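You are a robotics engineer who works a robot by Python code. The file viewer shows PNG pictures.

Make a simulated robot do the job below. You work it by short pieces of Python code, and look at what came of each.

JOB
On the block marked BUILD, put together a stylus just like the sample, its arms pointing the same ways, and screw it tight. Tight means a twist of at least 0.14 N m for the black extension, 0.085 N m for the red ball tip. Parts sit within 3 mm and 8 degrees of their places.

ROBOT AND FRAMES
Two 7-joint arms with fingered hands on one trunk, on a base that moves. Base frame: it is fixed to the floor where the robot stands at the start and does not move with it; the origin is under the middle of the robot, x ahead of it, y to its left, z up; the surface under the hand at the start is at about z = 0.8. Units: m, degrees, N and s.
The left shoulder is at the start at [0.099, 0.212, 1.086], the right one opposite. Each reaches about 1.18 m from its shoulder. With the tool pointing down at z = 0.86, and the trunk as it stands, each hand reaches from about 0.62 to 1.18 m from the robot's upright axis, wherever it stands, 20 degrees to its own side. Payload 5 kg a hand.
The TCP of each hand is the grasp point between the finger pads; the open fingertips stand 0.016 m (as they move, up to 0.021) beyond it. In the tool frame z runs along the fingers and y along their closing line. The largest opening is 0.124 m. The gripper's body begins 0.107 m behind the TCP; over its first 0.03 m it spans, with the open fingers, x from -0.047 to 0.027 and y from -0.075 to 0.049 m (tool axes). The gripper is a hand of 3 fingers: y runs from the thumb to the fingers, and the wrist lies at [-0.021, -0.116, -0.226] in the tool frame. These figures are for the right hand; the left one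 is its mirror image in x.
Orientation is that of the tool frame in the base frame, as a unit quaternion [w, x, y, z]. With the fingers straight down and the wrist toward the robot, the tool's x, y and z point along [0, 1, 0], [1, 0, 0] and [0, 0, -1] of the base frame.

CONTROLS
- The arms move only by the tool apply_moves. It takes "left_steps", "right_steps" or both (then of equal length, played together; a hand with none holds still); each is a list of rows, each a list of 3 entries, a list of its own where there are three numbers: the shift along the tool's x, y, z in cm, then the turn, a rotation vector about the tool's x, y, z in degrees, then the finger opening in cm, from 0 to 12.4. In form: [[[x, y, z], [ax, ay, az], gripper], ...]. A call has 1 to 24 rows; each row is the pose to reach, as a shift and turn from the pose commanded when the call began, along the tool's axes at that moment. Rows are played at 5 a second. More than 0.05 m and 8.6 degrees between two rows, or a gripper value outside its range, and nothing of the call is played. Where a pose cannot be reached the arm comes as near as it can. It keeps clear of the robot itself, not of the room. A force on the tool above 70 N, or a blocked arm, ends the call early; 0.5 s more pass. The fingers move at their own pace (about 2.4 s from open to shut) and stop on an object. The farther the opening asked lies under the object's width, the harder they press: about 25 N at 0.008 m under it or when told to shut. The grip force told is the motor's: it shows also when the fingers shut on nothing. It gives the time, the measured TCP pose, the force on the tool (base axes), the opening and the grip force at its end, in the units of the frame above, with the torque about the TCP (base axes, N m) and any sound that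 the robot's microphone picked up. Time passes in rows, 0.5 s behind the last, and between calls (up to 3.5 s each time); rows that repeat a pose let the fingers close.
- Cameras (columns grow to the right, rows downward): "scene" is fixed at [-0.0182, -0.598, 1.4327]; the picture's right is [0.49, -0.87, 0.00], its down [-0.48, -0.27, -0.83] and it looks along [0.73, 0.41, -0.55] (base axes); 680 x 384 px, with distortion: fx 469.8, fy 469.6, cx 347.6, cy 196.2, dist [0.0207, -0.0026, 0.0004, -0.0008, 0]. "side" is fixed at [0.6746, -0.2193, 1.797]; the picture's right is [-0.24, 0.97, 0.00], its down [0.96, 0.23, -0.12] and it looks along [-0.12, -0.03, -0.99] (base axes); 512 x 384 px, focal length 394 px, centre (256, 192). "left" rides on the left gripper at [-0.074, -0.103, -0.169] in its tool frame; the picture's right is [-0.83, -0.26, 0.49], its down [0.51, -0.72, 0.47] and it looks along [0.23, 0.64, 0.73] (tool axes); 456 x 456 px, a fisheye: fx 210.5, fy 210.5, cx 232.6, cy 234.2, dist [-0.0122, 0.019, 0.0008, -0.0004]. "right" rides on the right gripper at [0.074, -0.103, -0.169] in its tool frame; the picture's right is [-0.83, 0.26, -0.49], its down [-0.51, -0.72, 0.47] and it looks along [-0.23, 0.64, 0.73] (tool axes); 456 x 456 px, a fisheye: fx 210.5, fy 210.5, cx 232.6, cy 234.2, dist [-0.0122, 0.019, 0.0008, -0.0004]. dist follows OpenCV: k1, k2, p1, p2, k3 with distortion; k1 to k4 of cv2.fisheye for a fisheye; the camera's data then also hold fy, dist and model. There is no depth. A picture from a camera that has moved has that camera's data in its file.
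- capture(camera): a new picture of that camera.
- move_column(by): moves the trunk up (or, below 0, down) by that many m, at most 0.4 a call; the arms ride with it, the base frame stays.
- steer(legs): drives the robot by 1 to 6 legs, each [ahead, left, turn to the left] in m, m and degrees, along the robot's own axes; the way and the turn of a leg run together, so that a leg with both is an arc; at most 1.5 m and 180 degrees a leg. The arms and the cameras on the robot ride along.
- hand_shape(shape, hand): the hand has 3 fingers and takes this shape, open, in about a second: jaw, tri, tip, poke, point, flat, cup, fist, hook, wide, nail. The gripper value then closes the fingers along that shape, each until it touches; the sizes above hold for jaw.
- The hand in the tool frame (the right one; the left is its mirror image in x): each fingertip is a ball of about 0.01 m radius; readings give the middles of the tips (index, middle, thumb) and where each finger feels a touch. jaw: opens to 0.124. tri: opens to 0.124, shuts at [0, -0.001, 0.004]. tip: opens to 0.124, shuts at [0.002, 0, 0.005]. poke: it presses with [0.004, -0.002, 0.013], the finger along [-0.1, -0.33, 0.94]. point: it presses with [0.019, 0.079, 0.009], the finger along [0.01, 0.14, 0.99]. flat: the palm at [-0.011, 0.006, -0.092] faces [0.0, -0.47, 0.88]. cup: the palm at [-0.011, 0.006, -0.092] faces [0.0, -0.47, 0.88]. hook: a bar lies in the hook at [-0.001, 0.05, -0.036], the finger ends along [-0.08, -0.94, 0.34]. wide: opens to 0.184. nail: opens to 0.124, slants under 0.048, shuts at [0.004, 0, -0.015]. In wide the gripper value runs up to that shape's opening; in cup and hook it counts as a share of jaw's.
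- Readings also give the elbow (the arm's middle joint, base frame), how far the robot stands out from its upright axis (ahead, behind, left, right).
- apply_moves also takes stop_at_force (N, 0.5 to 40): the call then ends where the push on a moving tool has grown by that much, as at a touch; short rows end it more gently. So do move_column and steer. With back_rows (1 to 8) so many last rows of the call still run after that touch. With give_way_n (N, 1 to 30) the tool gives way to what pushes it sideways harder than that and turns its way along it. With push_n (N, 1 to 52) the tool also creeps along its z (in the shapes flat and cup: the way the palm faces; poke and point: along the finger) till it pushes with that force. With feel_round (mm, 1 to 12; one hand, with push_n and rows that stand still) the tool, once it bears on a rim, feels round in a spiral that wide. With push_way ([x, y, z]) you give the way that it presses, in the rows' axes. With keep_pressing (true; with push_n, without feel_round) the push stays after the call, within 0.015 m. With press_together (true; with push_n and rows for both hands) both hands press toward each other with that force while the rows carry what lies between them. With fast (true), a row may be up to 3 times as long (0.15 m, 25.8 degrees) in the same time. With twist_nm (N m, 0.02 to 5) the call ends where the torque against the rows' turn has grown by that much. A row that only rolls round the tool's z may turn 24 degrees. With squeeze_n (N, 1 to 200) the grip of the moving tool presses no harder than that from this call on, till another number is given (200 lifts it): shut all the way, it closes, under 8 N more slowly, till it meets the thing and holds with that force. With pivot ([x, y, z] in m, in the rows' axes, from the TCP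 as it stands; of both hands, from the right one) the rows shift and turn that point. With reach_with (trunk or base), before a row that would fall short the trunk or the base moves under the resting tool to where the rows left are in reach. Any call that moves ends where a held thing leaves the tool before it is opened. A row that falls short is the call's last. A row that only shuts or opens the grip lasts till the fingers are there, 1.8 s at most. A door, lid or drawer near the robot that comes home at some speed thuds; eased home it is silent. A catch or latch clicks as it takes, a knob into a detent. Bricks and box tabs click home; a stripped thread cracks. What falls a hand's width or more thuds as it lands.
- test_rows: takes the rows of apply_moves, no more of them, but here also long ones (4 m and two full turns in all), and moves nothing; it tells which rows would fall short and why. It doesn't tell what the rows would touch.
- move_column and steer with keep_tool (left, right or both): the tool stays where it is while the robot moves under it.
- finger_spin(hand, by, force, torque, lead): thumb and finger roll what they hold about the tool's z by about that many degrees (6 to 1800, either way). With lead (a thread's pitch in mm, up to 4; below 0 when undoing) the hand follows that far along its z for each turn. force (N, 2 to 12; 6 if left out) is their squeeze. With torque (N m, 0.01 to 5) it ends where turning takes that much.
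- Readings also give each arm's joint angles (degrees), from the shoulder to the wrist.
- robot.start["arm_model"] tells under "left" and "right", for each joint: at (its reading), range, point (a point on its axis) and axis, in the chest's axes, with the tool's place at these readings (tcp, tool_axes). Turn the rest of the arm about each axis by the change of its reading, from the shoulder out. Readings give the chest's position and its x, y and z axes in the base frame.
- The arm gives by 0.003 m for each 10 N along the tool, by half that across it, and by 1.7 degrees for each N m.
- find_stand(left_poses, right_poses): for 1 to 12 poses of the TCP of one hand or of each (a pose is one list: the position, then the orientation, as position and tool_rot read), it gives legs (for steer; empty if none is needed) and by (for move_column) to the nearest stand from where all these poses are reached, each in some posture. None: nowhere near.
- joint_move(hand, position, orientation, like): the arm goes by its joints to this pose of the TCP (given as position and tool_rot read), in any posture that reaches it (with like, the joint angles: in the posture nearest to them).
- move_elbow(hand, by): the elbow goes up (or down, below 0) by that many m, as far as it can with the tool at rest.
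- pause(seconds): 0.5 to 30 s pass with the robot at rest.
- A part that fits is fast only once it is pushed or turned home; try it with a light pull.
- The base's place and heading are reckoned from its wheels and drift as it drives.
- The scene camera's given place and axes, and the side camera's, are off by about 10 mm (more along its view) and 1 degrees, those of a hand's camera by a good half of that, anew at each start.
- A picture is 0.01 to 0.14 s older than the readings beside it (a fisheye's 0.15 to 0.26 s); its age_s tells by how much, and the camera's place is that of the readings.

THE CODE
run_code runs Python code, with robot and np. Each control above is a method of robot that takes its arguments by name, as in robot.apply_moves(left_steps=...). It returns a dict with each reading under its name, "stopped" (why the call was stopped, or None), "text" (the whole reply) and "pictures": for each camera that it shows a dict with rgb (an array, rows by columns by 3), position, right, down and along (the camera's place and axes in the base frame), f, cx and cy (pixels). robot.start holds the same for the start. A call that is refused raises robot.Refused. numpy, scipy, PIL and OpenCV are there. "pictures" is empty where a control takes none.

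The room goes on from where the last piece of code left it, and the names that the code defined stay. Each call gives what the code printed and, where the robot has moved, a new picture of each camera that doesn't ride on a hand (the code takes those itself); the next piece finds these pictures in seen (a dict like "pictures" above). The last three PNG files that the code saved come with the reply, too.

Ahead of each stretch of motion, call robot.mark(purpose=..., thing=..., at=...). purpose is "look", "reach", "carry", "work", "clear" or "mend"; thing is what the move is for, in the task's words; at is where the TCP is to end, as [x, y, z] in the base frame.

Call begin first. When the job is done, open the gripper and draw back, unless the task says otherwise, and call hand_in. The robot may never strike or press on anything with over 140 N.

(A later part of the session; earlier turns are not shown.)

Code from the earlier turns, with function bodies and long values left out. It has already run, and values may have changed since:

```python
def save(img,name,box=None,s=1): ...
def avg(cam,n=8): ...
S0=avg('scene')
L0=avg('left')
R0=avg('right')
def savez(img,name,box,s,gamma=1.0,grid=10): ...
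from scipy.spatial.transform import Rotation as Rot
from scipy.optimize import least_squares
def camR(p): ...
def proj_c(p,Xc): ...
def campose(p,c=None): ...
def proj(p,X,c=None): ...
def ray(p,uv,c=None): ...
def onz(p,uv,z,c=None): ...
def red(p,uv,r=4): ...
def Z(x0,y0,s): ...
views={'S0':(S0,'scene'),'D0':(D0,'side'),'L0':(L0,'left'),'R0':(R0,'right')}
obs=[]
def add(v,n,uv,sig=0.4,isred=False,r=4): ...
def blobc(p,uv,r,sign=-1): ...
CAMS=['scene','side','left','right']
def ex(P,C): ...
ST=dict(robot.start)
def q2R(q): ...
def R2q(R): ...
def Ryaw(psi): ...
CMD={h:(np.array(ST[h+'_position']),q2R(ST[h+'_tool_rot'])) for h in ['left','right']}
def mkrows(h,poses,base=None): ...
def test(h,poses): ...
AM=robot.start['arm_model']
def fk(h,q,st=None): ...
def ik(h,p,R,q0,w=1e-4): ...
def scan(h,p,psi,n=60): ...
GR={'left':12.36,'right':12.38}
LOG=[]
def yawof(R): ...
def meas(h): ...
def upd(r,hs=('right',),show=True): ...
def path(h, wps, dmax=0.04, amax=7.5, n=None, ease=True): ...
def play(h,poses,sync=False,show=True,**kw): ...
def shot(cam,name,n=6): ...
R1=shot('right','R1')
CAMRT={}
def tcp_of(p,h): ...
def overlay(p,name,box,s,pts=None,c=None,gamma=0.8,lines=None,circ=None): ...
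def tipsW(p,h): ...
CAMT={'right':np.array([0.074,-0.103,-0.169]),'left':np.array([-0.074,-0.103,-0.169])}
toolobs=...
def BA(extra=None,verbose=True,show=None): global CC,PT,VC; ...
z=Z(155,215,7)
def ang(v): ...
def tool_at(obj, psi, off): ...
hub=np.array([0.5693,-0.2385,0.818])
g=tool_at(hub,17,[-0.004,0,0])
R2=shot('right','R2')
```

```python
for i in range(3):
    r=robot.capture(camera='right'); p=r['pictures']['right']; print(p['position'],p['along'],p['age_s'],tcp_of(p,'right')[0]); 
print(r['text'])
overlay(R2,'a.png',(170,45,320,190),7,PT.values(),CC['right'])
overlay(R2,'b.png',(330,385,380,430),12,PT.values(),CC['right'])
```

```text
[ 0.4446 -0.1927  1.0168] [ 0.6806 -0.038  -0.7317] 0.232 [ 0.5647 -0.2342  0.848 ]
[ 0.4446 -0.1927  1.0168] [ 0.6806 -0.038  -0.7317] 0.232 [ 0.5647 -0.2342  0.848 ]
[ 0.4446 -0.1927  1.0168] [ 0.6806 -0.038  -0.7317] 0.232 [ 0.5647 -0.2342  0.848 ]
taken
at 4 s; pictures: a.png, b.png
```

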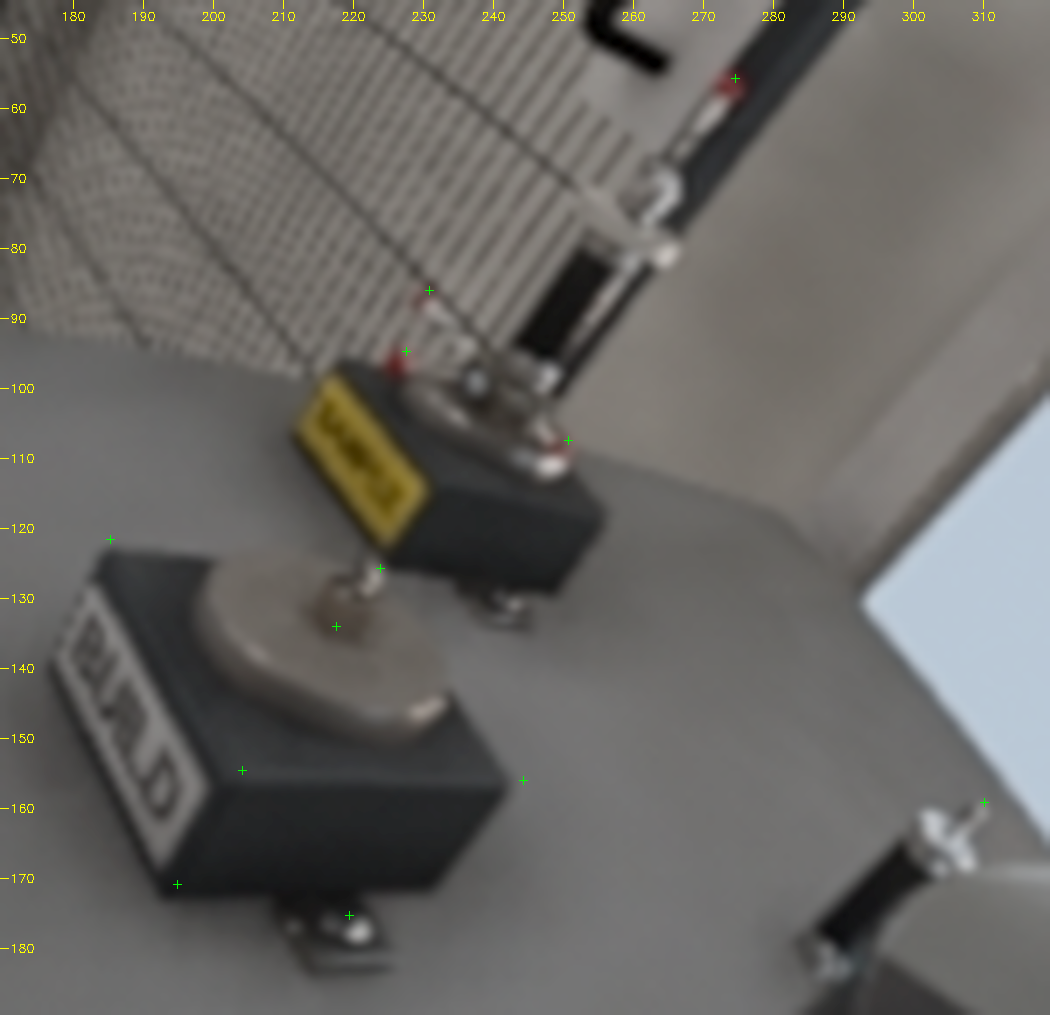

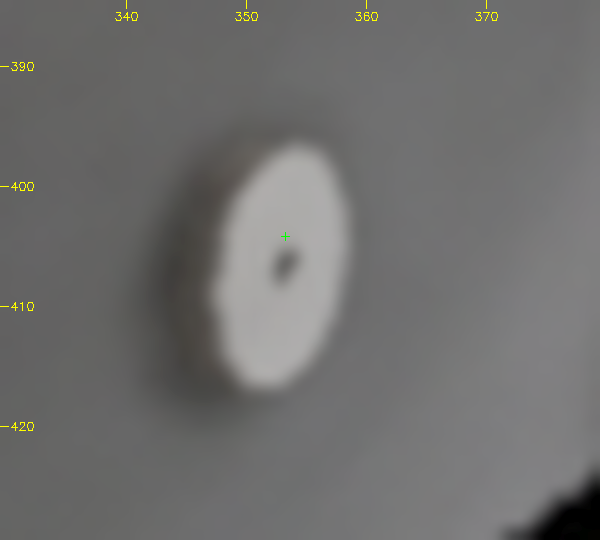

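```python
R2b=avg('right',6)
print(red(R2,(203,274)),red(R2b,(203,274)),red(R2,(273.5,56.5),3),red(R2b,(273.5,56.5),3))
R2b['st']=R2['st']; R2=R2b; views['R2']=(R2,'right')
z=Z(165,210,7)
add('R2','st_s',z(270,452),0.25,True,5); add('R2','st_h',z(480,537),0.7)
z=Z(170,45,7)
for n,XY in dict(sa_top=(729,85),sa_m=(396,364)).items(): add('R2',n,z(*XY),0.3,True,3)
add('R2','sa_l',z(422,299),0.6)
for n,XY in dict(b_left=(105,549),b_near=(225,783),b_right=(510,788),b_nearb=(163,898),ext_top=(980,812)).items(): add('R2',n,z(*XY),0.7)
add('R2','disc',Z(330,385,12)(286,265),0.3)
toolobs+=[('R2',np.array([0.0082,0.0308,0.0052]),Z(165,210,7)(547,303),1.2),('R2',np.array([-0.016,0.0308,0.0052]),Z(165,210,7)(672,366),1.2)]
import inspect
VS=np.array([.001]*3+[np.radians(.2)]*3)
def BA(extra=None,verbose=True,show=None):
    global PT,CC,VC
    names=sorted({o[1] for o in obs}); X0=[]
    for n in names:
        if n in PT: X0.append(PT[n]); continue
        A=np.zeros((3,3));b=np.zeros(3);k=0
        for v,m,uv,s in obs:
            if m==n:
                t,d=ray(views[v][0],uv,CC[views[v][1]]); M=np.eye(3)-np.outer(d,d); A+=M;b+=M@t;k+=1; last=(v,uv)
        X0.append(np.linalg.solve(A,b) if k>1 else onz(views[last[0]][0],last[1],0.82))
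    sg={'scene':[.008,.008,.014]+[np.radians(.8)]*3,'side':[.008,.008,.014]+[np.radians(.8)]*3,'left':[.004]*3+[np.radians(.45)]*3,'right':[.004]*3+[np.radians(.45)]*3}
    byv={}
    for o in obs: byv.setdefault(o[0],[]).append(o)
    hv=[v for v in byv if views[v][1] in('left','right')]; n0=24+6*len(hv)
    def un(x):
        C={c:x[6*i:6*i+6] for i,c in enumerate(CAMS)}
        dV={v:x[24+6*i:30+6*i] for i,v in enumerate(hv)}
        V={v:C[views[v][1]]+dV.get(v,0) for v in byv}
        return C,dV,V,{n:x[n0+3*i:n0+3+3*i] for i,n in enumerate(names)}
    def res(x):
        C,dV,V,Pt=un(x); r=[]
        for v,os_ in byv.items():
            r.append(((proj(views[v][0],np.array([Pt[o[1]] for o in os_]),V[v])-np.array([o[2] for o in os_]))/np.array([o[3] for o in os_])[:,None]).ravel())
        for c in CAMS: r.append(C[c]/sg[c])
        for v in hv: r.append(dV[v]/VS)
        for v,X,uv,s in toolobs:
            p,h=views[v]; t,Rt=tcp_of(p,h); r.append((proj(p,t+Rt@X,C[h])[0]-uv)/s)
        if extra: r.append(np.array(extra(Pt,C)))
        return np.concatenate(r)
    s=least_squares(res,np.r_[np.concatenate([CC[c] for c in CAMS]),np.zeros(6*len(hv)),np.ravel(X0)],x_scale=0.001,loss='soft_l1',f_scale=2,max_nfev=30)
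    CC,dV,VC,PT=un(s.x)
    cov=np.linalg.pinv(s.jac.T@s.jac); sd=np.sqrt(np.diag(cov))
    if verbose:
        for i,c in enumerate(CAMS): print(c,CC[c][:3]*1000,np.degrees(CC[c][3:]),'sd',(sd[6*i:6*i+3]*1000).round(1))
        for v in hv: print(' ',v,(dV[v][:3]*1000).round(2),np.degrees(dV[v][3:]).round(2))
        for i,n in enumerate(names):
            if show is None or n.startswith(show): print(n,PT[n],(sd[n0+3*i:n0+3+3*i]*1000).round(1))
    for v,n,uv,sg_ in obs:
        e=proj(views[v][0],PT[n],VC[v])[0]-uv
        if np.abs(e).max()>2.2*sg_: print('resid',v,n,e)
BA(ex)
def truetcp(v):
    p,h=views[v]; t,Rt=tcp_of(p,h)
    Ra,ta=campose(p,CC[h]); Rb,tb=campose(p,VC[v]); D=Rb@Ra.T
    return tb+D@(t-ta),D@Rt
def intool(v,X):
    t,R=truetcp(v); return R.T@(np.array(X)-t)
for v in ['R0','R1','R2']: print(v,truetcp(v)[0],yawof(truetcp(v)[1]),truetcp(v)[1][:,2])
print(intool('R2',PT['st_h']),intool('R2',PT['st_m']))
```

```text
[203.5886 273.8544] [203.596  273.8573] [273.6191  56.7612] [273.6315  56.7639]
scene [-0.4004 -5.7482  3.7574] [ 0.5964 -1.0527 -0.0377] sd [4.2 4.  3.5]
side [  6.6949   3.1133 -11.0079] [0.7413 0.2443 0.1366] sd [5.5 5.6 3.8]
left [ 5.8931 -0.1794 -3.9572] [-0.0203  0.1614 -0.1078] sd [2.7 2.5 3.1]
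right [-4.6176  0.0923  4.0157] [-0.2293 -0.5152 -0.2458] sd [1.1 1.3 3.2]
  L0 [ 0.3  -0.01 -0.22] [-0.    0.03 -0.02]
  R0 [ 0.05  0.23 -0.3 ] [-0.02 -0.05 -0.07]
  R1 [-0.79  0.02 -0.31] [-0.25 -0.02 -0.01]
  R2 [ 0.7  -0.32  0.87] [0.23 0.02 0.03]
b_back [ 0.7713 -0.0551  0.8413] [3.3 1.9 3.2]
b_left [ 0.6996 -0.0235  0.8413] [3.1 1.9 3.2]
b_lug [ 0.6983 -0.1218  0.8081] [3.1 1.7 3.3]
b_near [ 0.6668 -0.0947  0.8413] [2.9 1.6 3.2]
b_nearb [ 0.6669 -0.0947  0.8072] [3.  1.6 3.4]
b_plate [ 0.7197 -0.0746  0.8496] [3.1 1.8 3.4]
b_right [ 0.7372 -0.1264  0.8413] [3.2 1.7 3.2]
blk [ 0.7123 -0.2471  0.8499] [3.  1.6 3.2]
disc [ 0.5436 -0.5358  0.8098] [2.8 1.9 3.3]
ext_top [ 0.8582 -0.2093  0.8745] [3.6 1.8 3.3]
rk1 [ 0.6747 -0.3316  0.8081] [3.  1.6 3.3]
rk2 [ 0.7261 -0.2186  0.8081] [3.1 1.6 3.3]
sa_l [0.9304 0.0536 0.8608] [4.1 2.5 3.5]
sa_m [0.8613 0.0145 0.8607] [3.7 2.2 3.4]
sa_s [ 0.8899 -0.0367  0.8608] [3.8 2.1 3.5]
sa_top [ 0.9051 -0.0051  0.988 ] [3.8 2.2 3.1]
st_h [ 0.5689 -0.2378  0.817 ] [2.6 1.3 3.3]
st_l [ 0.5874 -0.2983  0.8112] [2.7 1.4 3.2]
st_m [ 0.6138 -0.2241  0.8114] [2.7 1.3 3.2]
st_s [ 0.5585 -0.2045  0.8113] [2.6 1.3 3.2]
tipball [ 0.6878 -0.3019  0.859 ] [2.8 1.4 3. ]
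resid D0 tipball [ 0.7998 -0.0167]
resid L0 b_right [0.0016 1.4267]
resid R0 tipball [ 1.0483 -0.3287]
R0 [ 0.5127 -0.5966  1.091 ] 0.06855742638292303 [-0.001  -0.0003 -1.    ]
R1 [ 0.566  -0.2624  0.9242] 15.052768568291672 [-0.0013 -0.0064 -1.    ]
R2 [ 0.5664 -0.234   0.8481] 16.873900101510714 [ 0.004  -0.0002 -1.    ]
[-0.0043  0.0012  0.0312] [-0.0042  0.0481  0.0369]
at 4 s; pictures: none, as the robot has not moved
```

```python
def rel(h,rows,show=True,**kw):
    r=robot.apply_moves(**{h+'_steps':rows},**kw)
    p0,R0_=CMD[h]; last=rows[-1]
    CMD[h]=(p0+R0_@np.array(last[0])/100,R0_@Rot.from_rotvec(np.radians(last[1])).as_matrix()); GR[h]=last[2]
    upd(r,(h,),False); LOG.pop()
    if r['stopped'] or 'push_n' in kw: CMD[h]=meas(h)
    upd(r,(h,),show); return r
CMD['right']=(np.array([0.5660,-0.2344,0.8476]),Ryaw(16.85))
rows=[[[0,0.15*min(1,i/3),z_],[0,0,0],4.2] for i,z_ in enumerate([0.5,1.0,1.5,2.0,2.3,2.5,2.7,2.9,3.1,3.3,3.5,3.7],1)]
r=rel('right',rows,stop_at_force=3)
print(r['text'][:300])
R3=shot('right','R3'); print(tcp_of(R3,'right')[0])
overlay(R3,'a.png',(185,215,300,330),8,PT.values(),CC['right'],circ=[(x,0.0095) for x in tipsW(R3,'right')])
```

```text
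t 7.0 stopped: stopped in row 11 (right hand): the force on the tool changed by as much as was asked; the commanded pose now lies on the row's line, as far along as the tool got
right p [ 0.5707 -0.2348  0.8175] cmd [ 0.5707 -0.2348  0.8175] yaw 16.74 z [ 0.0016 -0.0012 -1.    ] F [-0.4, 0.4, 0.7] M [0.04, 0.0, 0.01] w 0.0415 grip 0.1
  tips [[0.0087, 0.031, 0.0047], [-0.0143, 0.0315, 0.0041], [0.0001, -0.0318, 0.0043]] q [-5.6, 115.0, 27.8, 141.1, 49.9, -46.3, 71.8] elbow [0.2669, -0.6401, 1.2295]
{'right_touch': [None, None, [0.0052, -0.0374, 0.0172]], "right joints allow a turn about the tool's z of": [100.0, -30.0], 'stopped in row 11 (right hand)': "the force on the tool changed by as much as was asked; the commanded pose now lies on the row's line, as far along as the tool got"}
clock: 7.0
left_position: [0.7735, 0.0145, 1.1307]
left_tool_rot: [0.0, 0.708, 0.707, 0.001]
left_ft_force: [-0.3, 0.6, -0.3]
left_moment: [0.02, 0.01, -0.04]
left_gripper_width: 0.1236
left_finger_force: 0.0
left_shape: jaw
left_fingertips: [[-0.0087, 0.0711, 0.0039], [0.0161, 0.0707, 0.0042], [-0.
[ 0.5709 -0.234   0.8183]
at 7 s; pictures: scene, side, a.png
```

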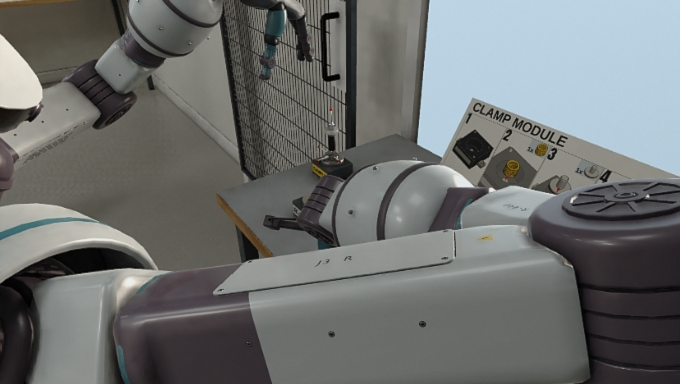

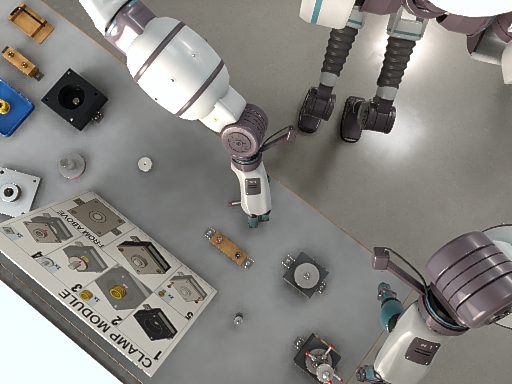

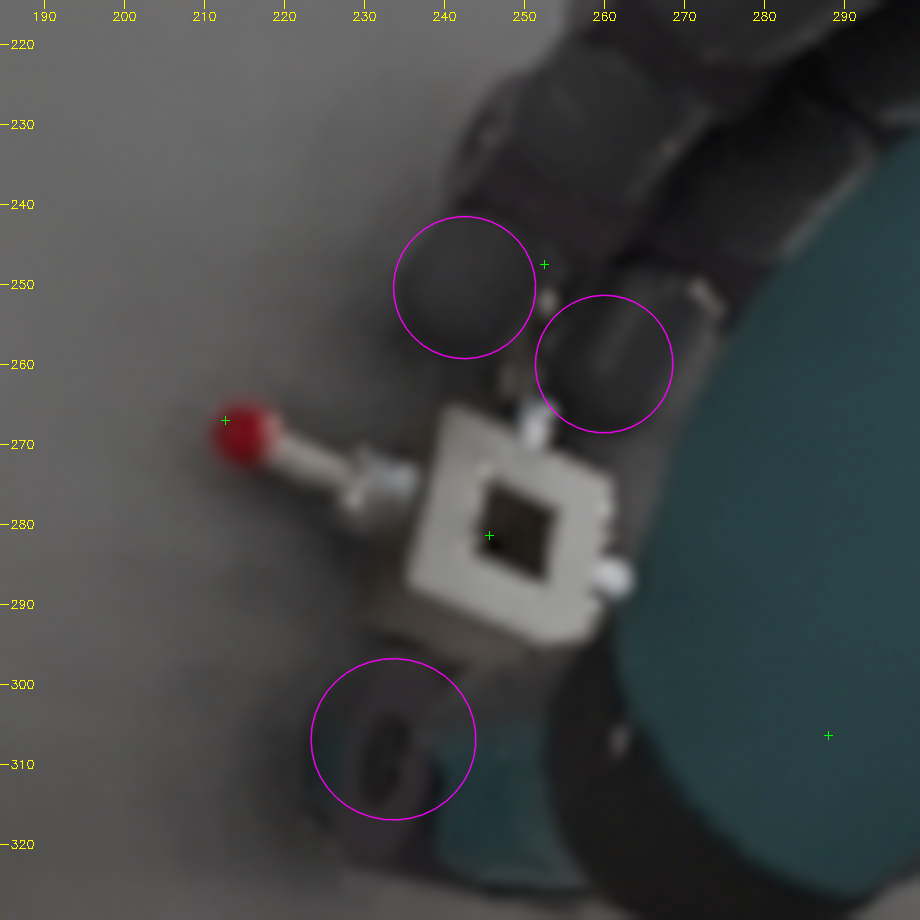

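```python
overlay(R3,'a.png',(170,35,330,190),7,PT.values(),CC['right'])
overlay(R3,'b.png',(345,385,395,430),12,PT.values(),CC['right'])
savez(R3['rgb'],'c.png',(205,240,275,305),14,0.6)
```

```text
at 7 s; pictures: a.png, b.png, c.png
```

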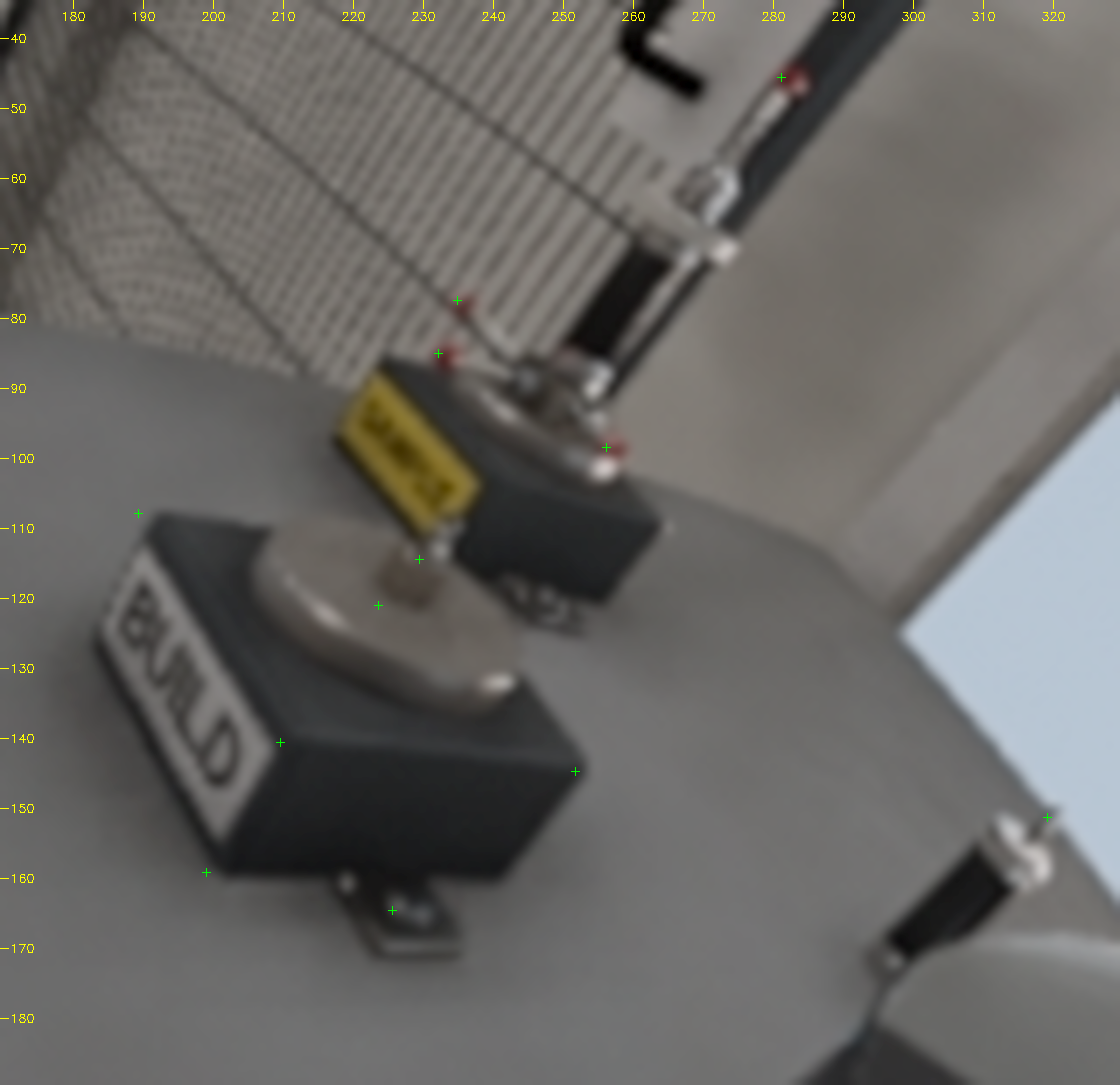

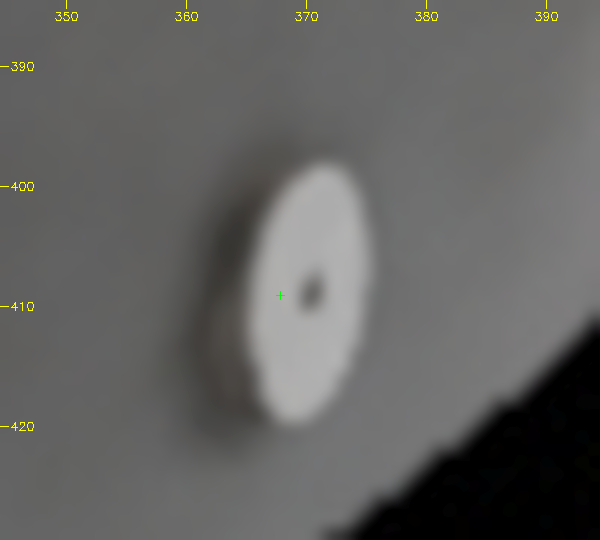

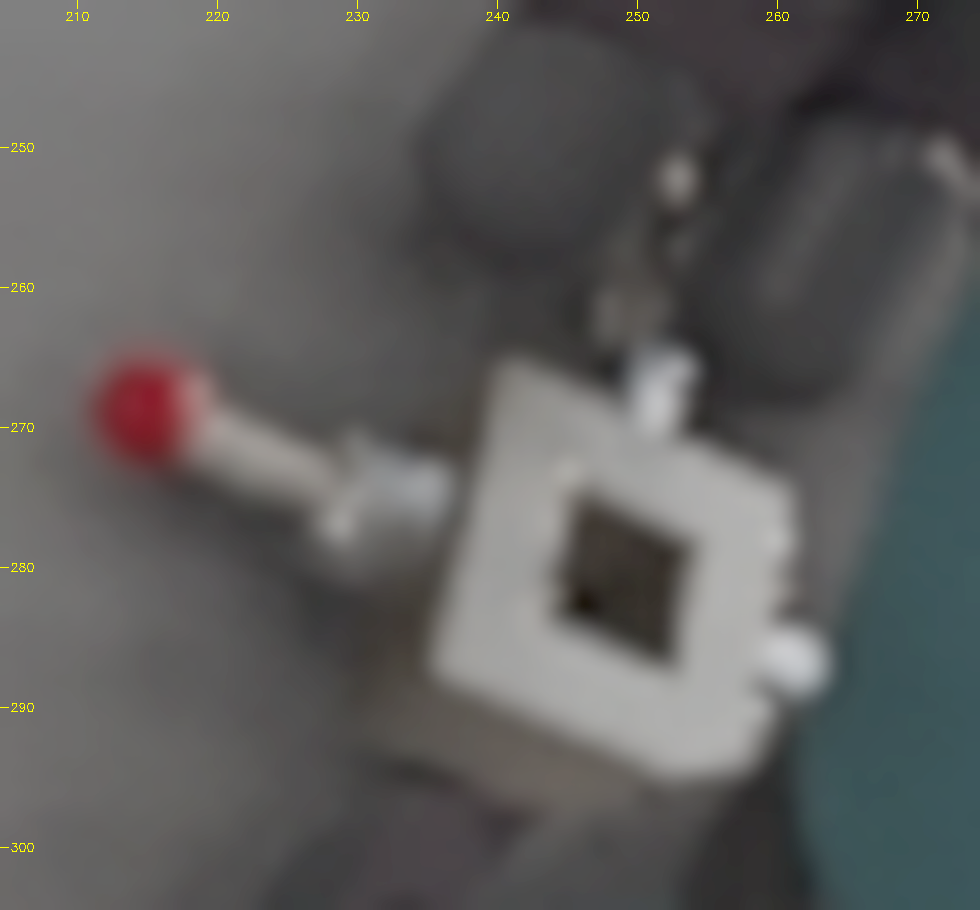

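```python
z=Z(205,240,14)
add('R3','st_s',z(148,412),0.25,True,6); add('R3','st_h',z(622,578),0.3)
z=Z(170,35,7)
for n,XY in dict(sa_top=(792,79),sa_m=(448,357),sa_l=(463,305)).items(): add('R3',n,z(*XY),0.3,True,3)
for n,XY in dict(b_left=(155,512),b_near=(290,738),b_right=(590,767),b_nearb=(224,877),ext_top=(1055,815)).items(): add('R3',n,z(*XY),0.7)
add('R3','disc',Z(345,385,12)(311,292),0.3)
def ex(P,C):
    r=[]
    for a,b in [('st_s','st_m'),('st_s','st_l'),('sa_s','sa_m'),('sa_s','sa_l'),('b_near','b_left'),('b_near','b_right'),('b_near','b_back'),('rk1','rk2'),('rk1','b_lug')]: r.append((P[a][2]-P[b][2])/0.0005)
    r+=list((P['b_near'][:2]-P['b_nearb'][:2])/0.0005)
    r.append((2*P['st_s'][2]-P['st_h'][2]-0.8005)/0.0008); r.append((P['b_nearb'][2]-0.8005)/0.001)
    return r
BA(ex)
for v in ['R0','R1','R2','R3']: print(v,truetcp(v)[0],yawof(truetcp(v)[1]),truetcp(v)[1][:,2])
print(intool('R3',PT['st_h']),intool('R3',PT['st_m']),intool('R3',PT['st_s']),intool('R3',PT['st_l']))
```

```text
scene [ 1.0635 -4.1614  6.1149] [ 0.5745 -0.9412 -0.1002] sd [4.  3.7 3.4]
side [ 5.4636  5.0278 -9.8271] [0.6242 0.1735 0.2102] sd [5.4 5.6 3.7]
left [ 7.5913 -1.4622 -0.0944] [ 0.0871  0.1211 -0.1161] sd [2.7 2.4 2.3]
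right [-4.4129  0.6711  9.3595] [-0.2318 -0.4917 -0.2206] sd [1.  1.2 1.9]
  L0 [ 0.35 -0.09 -0.01] [ 0.02  0.02 -0.02]
  R0 [ 0.28  0.16 -0.38] [ 0.   -0.   -0.07]
  R1 [-0.44  0.06 -0.4 ] [-0.29  0.03 -0.05]
  R2 [ 1.08 -0.06  0.8 ] [ 0.18  0.06 -0.02]
  R3 [-1.47  0.03  0.43] [ 0.01 -0.22  0.1 ]
b_back [ 0.7759 -0.0564  0.8368] [2.1 1.8 1.2]
b_left [ 0.7041 -0.0247  0.8369] [2.  1.7 1.2]
b_lug [ 0.7027 -0.1233  0.8035] [2.  1.6 1.4]
b_near [ 0.6713 -0.0957  0.8369] [1.8 1.5 1.1]
b_nearb [ 0.6716 -0.0957  0.8016] [1.8 1.5 1. ]
b_plate [ 0.7241 -0.0758  0.8449] [2.  1.7 1.7]
b_right [ 0.7417 -0.1277  0.8369] [2.  1.5 1.2]
blk [ 0.7166 -0.2488  0.8455] [1.8 1.4 1.6]
disc [ 0.5472 -0.5381  0.8059] [2.  1.3 1.7]
ext_top [ 0.8631 -0.2107  0.8701] [2.2 1.7 1.6]
rk1 [ 0.6789 -0.3335  0.8035] [1.8 1.3 1.3]
rk2 [ 0.7305 -0.2203  0.8036] [1.9 1.4 1.3]
sa_l [0.936  0.0528 0.8557] [2.6 2.3 1.7]
sa_m [0.8665 0.0135 0.856 ] [2.3 2.  1.5]
sa_s [ 0.8952 -0.0379  0.8559] [2.2 2.  1.6]
sa_top [ 0.9102 -0.0062  0.9837] [2.4 2.1 1.5]
st_h [ 0.5734 -0.2391  0.8128] [1.8 1.1 1.5]
st_l [ 0.5913 -0.3001  0.8066] [1.7 1.1 1. ]
st_m [ 0.6179 -0.2257  0.8067] [1.7 1.2 1. ]
st_s [ 0.5622 -0.2061  0.8066] [1.6 1.1 0.9]
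tipball [ 0.6919 -0.3037  0.8547] [1.7 1.2 1.2]
resid D0 tipball [ 0.8266 -0.0245]
resid L0 b_right [-0.0997  1.41  ]
resid R0 tipball [ 1.025  -0.3739]
resid R3 st_s [ 0.24   -0.6526]
R0 [ 0.5128 -0.5969  1.0913] 0.052391131114769986 [-0.0003 -0.0007 -1.    ]
R1 [ 0.5661 -0.2629  0.9245] 15.037305094940185 [-0.0013 -0.0076 -1.    ]
R2 [ 0.5664 -0.2347  0.8483] 16.865950271789067 [ 0.0038 -0.0016 -1.    ]
R3 [ 0.5701 -0.2323  0.8168] 16.85825566261613 [ 0.0024  0.0002 -1.    ]
[-0.0074  0.0011  0.004 ] [-0.0075  0.0476  0.0102] [ 0.0274 -0.      0.0102] [-0.071   0.0006  0.0103]
at 7 s; pictures: none, as the robot has not moved
```

```python
rows=[[[-0.15,0.05,-0.12],[0,0,0],4.2],[[-0.28,0.1,-0.18],[0,0,0],3.6],[[-0.28,0.1,-0.18],[0,0,0],0.0],[[-0.28,0.1,-0.18],[0,0,0],0.0]]
r=rel('right',rows,squeeze_n=12)
R4=shot('right','R4'); print(tcp_of(R4,'right')[0])
overlay(R4,'a.png',(205,240,285,315),12,[PT['st_h'],PT['st_s']],CC['right'],gamma=0.6,circ=[(x,0.009) for x in tipsW(R4,'right')])
```

```text
t 9.1 stopped: None
right p [ 0.5704 -0.2354  0.8184] cmd [ 0.5725 -0.2372  0.8193] yaw 16.74 z [ 0.0016 -0.0012 -1.    ] F [-0.9, 0.3, 0.9] M [0.03, 0.0, 0.01] w 0.0213 grip 12.3
  tips [[0.0092, 0.0189, 0.0051], [-0.0146, 0.0207, 0.0054], [0.0001, -0.0209, 0.0032]] q [-5.0, 114.6, 27.5, 140.8, 50.6, -46.1, 70.9] elbow [0.264, -0.6423, 1.2259]
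{'left_mean force': [0.17, 0.11, 0.12], 'right_mean force': [-0.25, -0.3, 1.44], 'right_touch': [[0.0073, 0.0129, 0.0053], [-0.0134, 0.0159, 0.0052], [-0.0001, -0.0131, 0.0037]], "right joints allow a turn about the tool's z of": [100.0, -30.0]}
[ 0.5701 -0.2366  0.818 ]
at 9 s; pictures: scene, side, a.png
```

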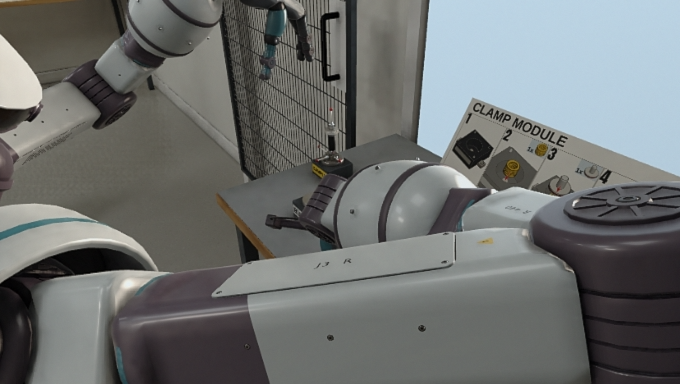

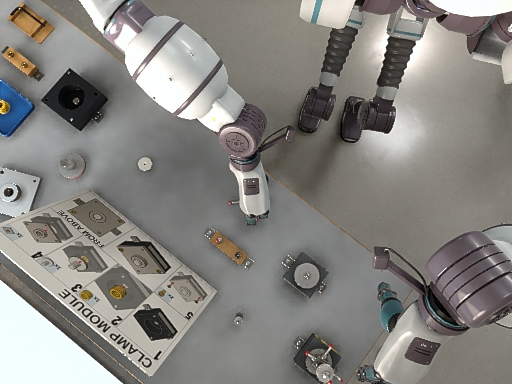

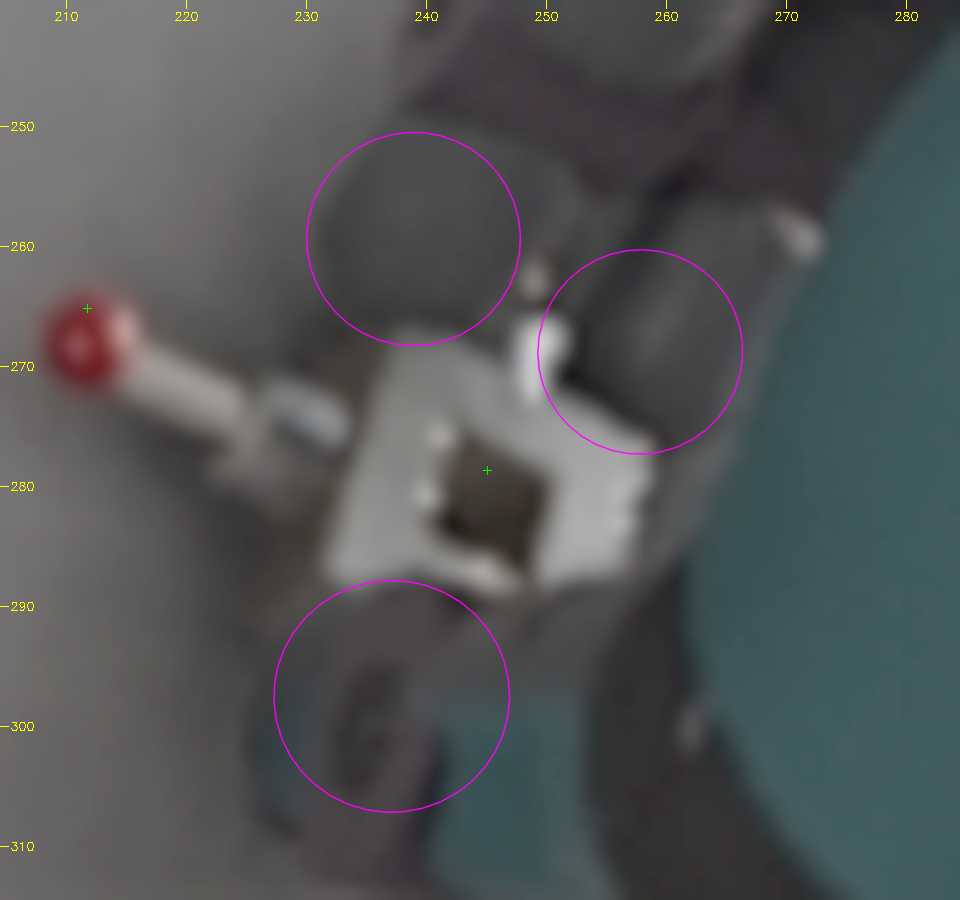

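```python
def tray(h,uv,zt):  # point in the tool frame on the pixel's ray, at tool depth zt
    p=dict(R0 if h=='right' else L0); R_=CAMRT[h]; p.update(position=CAMT[h],right=R_[:,0],down=R_[:,1],along=R_[:,2])
    return onz(p,uv,zt,CC[h])
def tcam(h,img):
    p=dict(R0 if h=='right' else L0); R_=CAMRT[h]; p.update(position=CAMT[h],right=R_[:,0],down=R_[:,1],along=R_[:,2],rgb=img); return p
hc=tray('right',Z(205,240,12)(493,503),0.0052); sb=tray('right',red(R4,(211.5,268),6),0.0112); print(hc,sb,np.linalg.norm((sb-hc)[:2]),ang(sb-hc))
stud=np.array([0.7238,-0.0762,0.845])
psi=155.5
gt=tool_at(stud,psi,[hc[0],hc[1],0]); print(gt)
CMD['right']=(np.array([0.5712,-0.2362,0.8186]),Ryaw(16.8)); GR['right']=0
P_=path('right',[([0.5715,-0.2355,0.85],17,0),([0.60,-0.205,0.905],42,0),([0.69,-0.11,0.92],120,0),([gt[0],gt[1],0.90],psi,0)],dmax=0.022,amax=7.8)
print(len(P_)); test('right',P_)
if len(P_)<=24:
    robot.mark(purpose='carry',thing='star with three arms',at=[float(gt[0]),float(gt[1]),0.862])
    r=play('right',P_)
    R5=shot('right','R5'); print(tcp_of(R5,'right')[0])
    overlay(R5,'a.png',(170,230,290,350),8,PT.values(),CC['right'],gamma=0.7)
    overlay(R5,'b.png',(0,0,456,456),2,PT.values(),CC['right'])
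```

```text
[-0.0047 -0.0001  0.0052] [ 0.0302 -0.0011  0.0112] 0.034888968715145394 -1.676156697387118
[ 0.7218 -0.0804  0.845 ]
21
right hand would fall short: row 20, 21 (row 20: joint 2 at its end (1 is at the shoulder); short by 0.004 m and 3.0 degrees; another posture of the arm reaches the last pose; with reach_with the robot looks for a place from which the rows are in reach)
right fingertips at the last pose, as now bent (base frame): [[0.7, -0.08, 0.895], [0.708, -0.058, 0.895], [0.74, -0.088, 0.897]]
t 14.4 stopped: None
right p [ 0.7157 -0.0855  0.9049] cmd [ 0.7218 -0.0804  0.9   ] yaw 148.82 z [-0.0035 -0.002  -1.    ] F [-0.6, -0.3, -0.5] M [0.0, -0.02, -0.04] w 0.0202 grip 12.9
  tips [[0.0078, 0.0187, 0.005], [-0.0159, 0.0201, 0.006], [0.0001, -0.0209, 0.0032]] q [-51.4, 146.8, 91.2, 83.5, 128.8, -97.5, -94.9] elbow [0.5167, -0.4437, 1.1071]
{'right_touch': [[0.0069, 0.0122, 0.0054], [-0.0138, 0.0146, 0.0058], [-0.0008, -0.0133, 0.0045]], 'right hand out of reach, approached as far as the arm can': 'row 20 (row 20: joint 2 at its end (1 is at the shoulder); short by 0.005 m and 3.0 degrees)', "right joints allow a turn about the tool's z of": [190.0, 0.0]}
[ 0.7173 -0.0845  0.9041]
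at 14 s; pictures: scene, side, a.png, b.png
```

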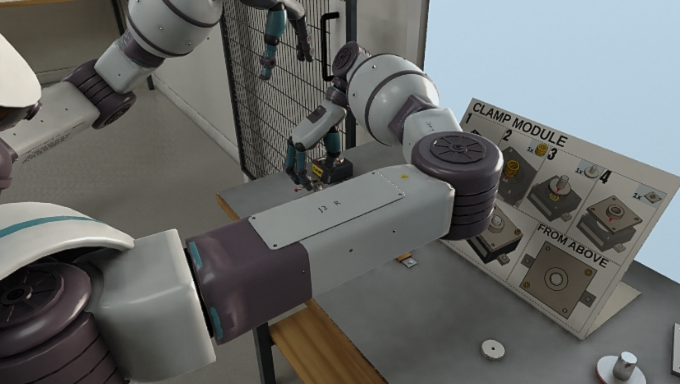

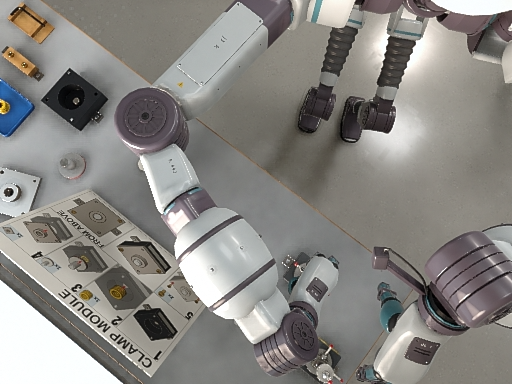

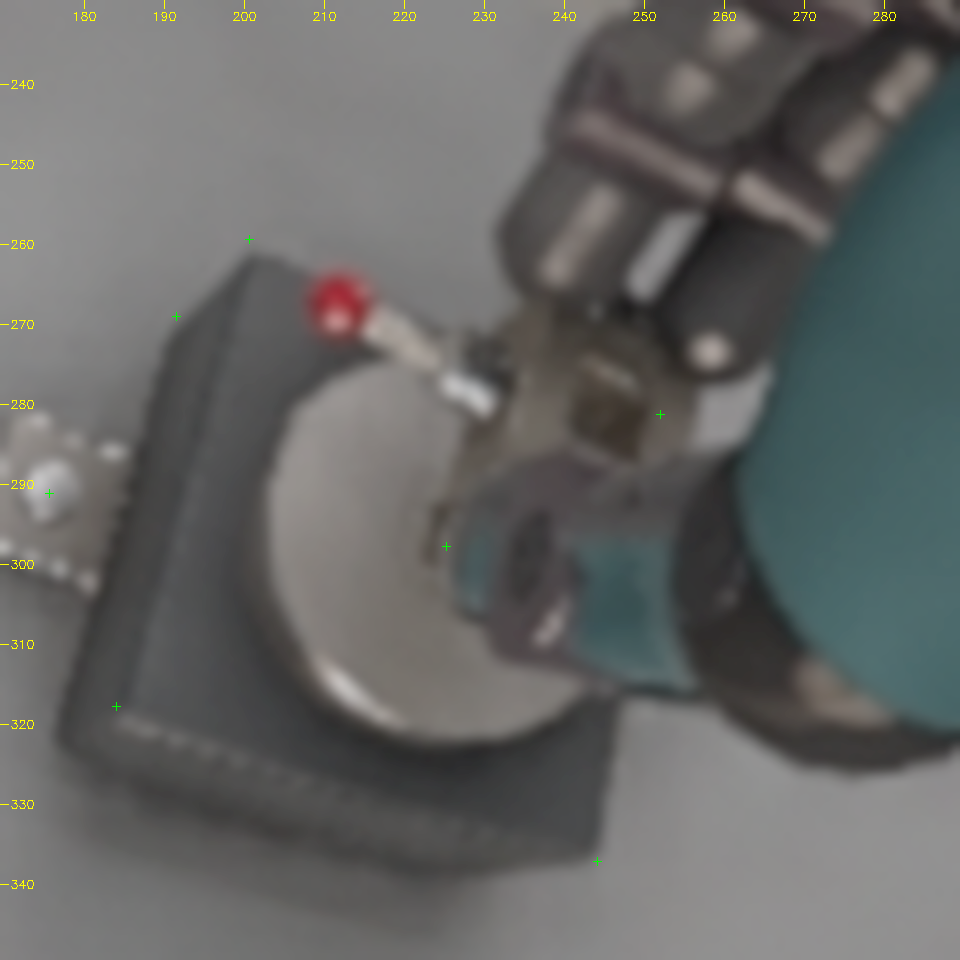

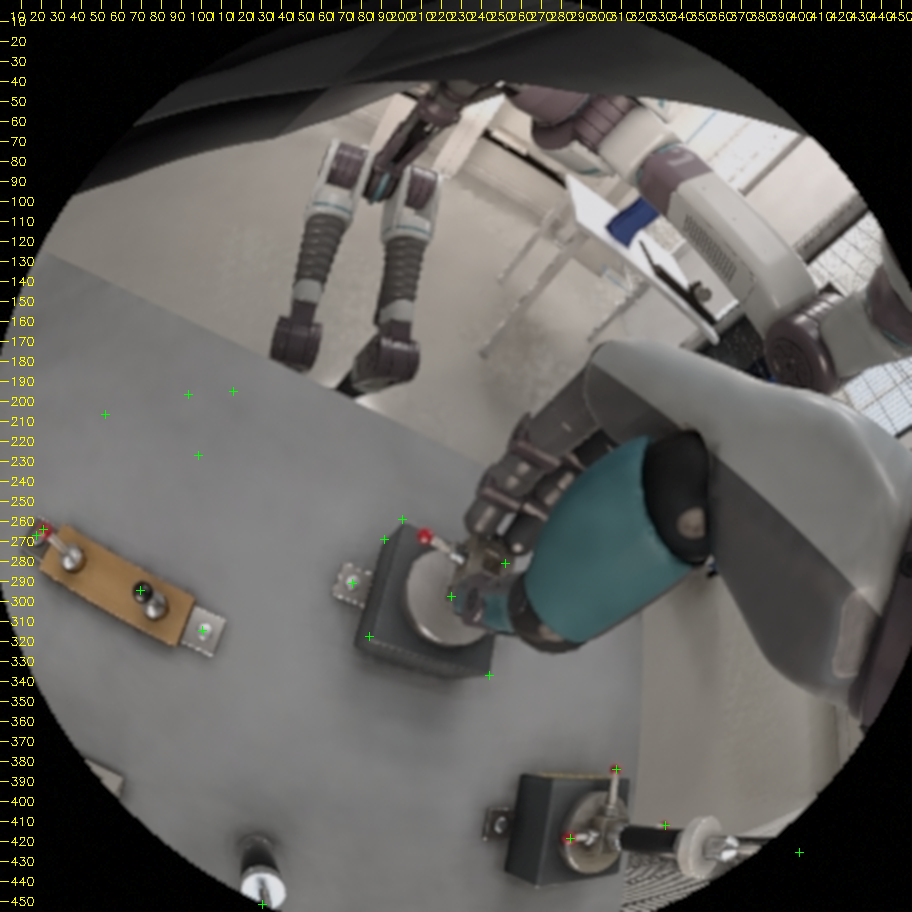

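```python
CMD['right']=meas('right')
for zt in [0.89,0.875,0.86]:
  for ps in [153,155.5,158]:
    print(zt,ps); r=test('right',[([gt[0],gt[1],zt],Ryaw(ps),0)])
q=np.array(ST['right_joint angles'])
def bestq2(p,ps,q0):
    rg=np.array(AM['right']['range'],float); rg[1,1]=175
    def f(q):
        P_,R_,_=fk('right',q); return np.r_[(P_-p)*100,Rot.from_matrix(R_@Ryaw(ps).T).as_rotvec()*10,(q[1]-100)*1e-3]
    s=least_squares(f,q0,bounds=(rg[:,0],rg[:,1])); return s.x.round(1),np.linalg.norm(s.fun[:6]).round(4)
for d in [(0,0,0),(0.03,0,0),(0.06,0,0),(0,0.03,0),(0,0.06,0),(0,0,0.05),(0,0,-0.05)]:
    print(d,bestq2(np.array([gt[0],gt[1],0.862])-np.array(d),155.5,q))
print(ST['chest position'],ST['chest axes'],ST['trunk travel left (down, up)'],ST['stands out'])
print(robot.find_stand(right_poses=[[float(gt[0]),float(gt[1]),0.862]+R2q(Ryaw(158))])['text'])
```

```text
0.89 153
right hand would fall short: row 1 (row 1: joint 2 at its end (1 is at the shoulder); short by 0.017 m and 4.0 degrees; another posture of the arm reaches the last pose; with reach_with the robot looks for a place from which the rows are in reach)
right fingertips at the last pose, as now bent (base frame): [[0.701, -0.079, 0.886], [0.711, -0.057, 0.886], [0.74, -0.09, 0.888]]
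0.89 155.5
right hand would fall short: row 1 (row 1: joint 2 at its end (1 is at the shoulder); short by 0.016 m and 6.0 degrees; another posture of the arm reaches the last pose; with reach_with the robot looks for a place from which the rows are in reach)
right fingertips at the last pose, as now bent (base frame): [[0.701, -0.08, 0.886], [0.71, -0.058, 0.886], [0.741, -0.089, 0.888]]
0.89 158
right hand would fall short: row 1 (row 1: joint 2 at its end (1 is at the shoulder); short by 0.017 m and 10.0 degrees; another posture of the arm reaches the last pose; with reach_with the robot looks for a place from which the rows are in reach)
right fingertips at the last pose, as now bent (base frame): [[0.701, -0.081, 0.886], [0.709, -0.058, 0.886], [0.741, -0.088, 0.888]]
0.875 153
right hand would fall short: row 1 (row 1: joint 2 at its end (1 is at the shoulder); short by 0.029 m and 4.0 degrees; another posture of the arm reaches the last pose; with reach_with the robot looks for a place from which the rows are in reach)
right fingertips at the last pose, as now bent (base frame): [[0.701, -0.079, 0.871], [0.711, -0.057, 0.871], [0.74, -0.09, 0.873]]
0.875 155.5
right hand would fall short: row 1 (row 1: joint 2 at its end (1 is at the shoulder); short by 0.029 m and 6.0 degrees; another posture of the arm reaches the last pose; with reach_with the robot looks for a place from which the rows are in reach)
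right fingertips at the last pose, as now bent (base frame): [[0.701, -0.08, 0.871], [0.71, -0.058, 0.871], [0.741, -0.089, 0.873]]
0.875 158
right hand would fall short: row 1 (row 1: joint 2 at its end (1 is at the shoulder); short by 0.031 m and 10.0 degrees; another posture of the arm reaches the last pose; with reach_with the robot looks for a place from which the rows are in reach)
right fingertips at the last pose, as now bent (base frame): [[0.701, -0.081, 0.871], [0.709, -0.058, 0.871], [0.741, -0.088, 0.873]]
0.86 153
right hand would fall short: row 1 (row 1: joint 2 at its end (1 is at the shoulder); short by 0.042 m and 4.0 degrees; another posture of the arm reaches the last pose; with reach_with the robot looks for a place from which the rows are in reach)
right fingertips at the last pose, as now bent (base frame): [[0.701, -0.079, 0.856], [0.711, -0.057, 0.856], [0.74, -0.09, 0.858]]
0.86 155.5
right hand would fall short: row 1 (row 1: joint 2 at its end (1 is at the shoulder); short by 0.044 m and 7.0 degrees; another posture of the arm reaches the last pose; with reach_with the robot looks for a place from which the rows are in reach)
right fingertips at the last pose, as now bent (base frame): [[0.701, -0.08, 0.856], [0.71, -0.057, 0.856], [0.741, -0.089, 0.858]]
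0.86 158
right hand would fall short: row 1 (row 1: joint 2 at its end (1 is at the shoulder); short by 0.044 m and 10.0 degrees; another posture of the arm reaches the last pose; with reach_with the robot looks for a place from which the rows are in reach)
right fingertips at the last pose, as now bent (base frame): [[0.701, -0.081, 0.856], [0.709, -0.058, 0.856], [0.741, -0.088, 0.858]]
(0, 0, 0) (array([ -53.9,  149. ,   90. ,   81.5,  126. ,  -99. , -102.1]), np.float64(0.0002))
(0.03, 0, 0) (array([-53.9, 146.5,  90. ,  87.5, 126.4, -96.9, -99.2]), np.float64(0.0002))
(0.06, 0, 0) (array([-53.9, 144.3,  90. ,  93.2, 126.7, -94.8, -96.5]), np.float64(0.0001))
(0, 0.03, 0) (array([ -53.9,  146.4,   90. ,   82.2,  125.8, -100.1, -103.6]), np.float64(0.0002))
(0, 0.06, 0) (array([ -53.9,  143.8,   90. ,   82.7,  125.5, -101.3, -105.3]), np.float64(0.0001))
(0, 0, 0.05) (array([ -57.8,  149.2,   90. ,   81.1,  122.8,  -97. , -103.7]), np.float64(0.0002))
(0, 0, -0.05) (array([ -50. ,  149.2,   90. ,   81.1,  129.3, -101. , -100.7]), np.float64(0.0002))
[0.0825, 0.0003, 1.0991] [[0.8082, 0.0, -0.5889], [0.0, 1.0, 0.0], [0.5889, 0.0, 0.8082]] [-0.275, 0.289] [0.894, 0.297, 0.447, 0.526]
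legs: []
by: -0.1
at 14 s; pictures: scene, side
```

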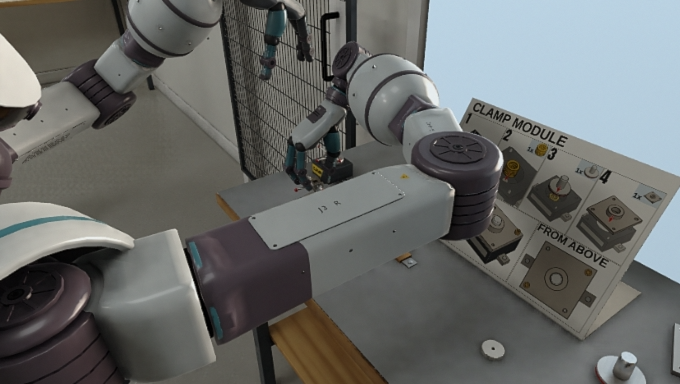

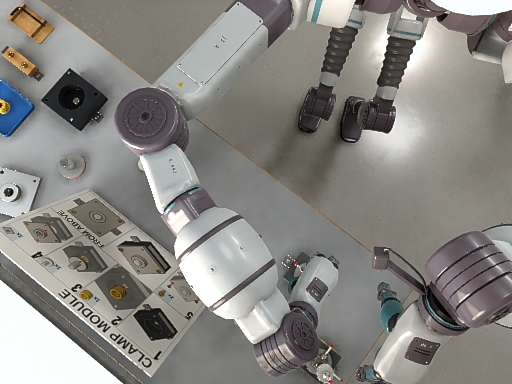

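```python
overlay(R5,'a.png',(5,245,135,345),8,PT.values(),CC['right'],gamma=0.8)
overlay(R5,'b.png',(235,370,385,456),7,PT.values(),CC['right'],gamma=0.8)
overlay(R5,'c.png',(105,400,165,456),12,PT.values(),CC['right'],gamma=0.8)
print('cart foot',onz(R5,(242,177),0,CC['right']),onz(R5,(249,141),0,CC['right']),'fence foot',onz(L0,(240,279),0,CC['left']),onz(L0,(205,278),0,CC['left']))
```

```text
cart foot [-0.4492  0.7926  0.    ] [-1.1072  1.071   0.    ] fence foot [1.3938 0.4025 0.    ] [1.5536 0.6898 0.    ]
at 14 s; pictures: a.png, b.png, c.png
```

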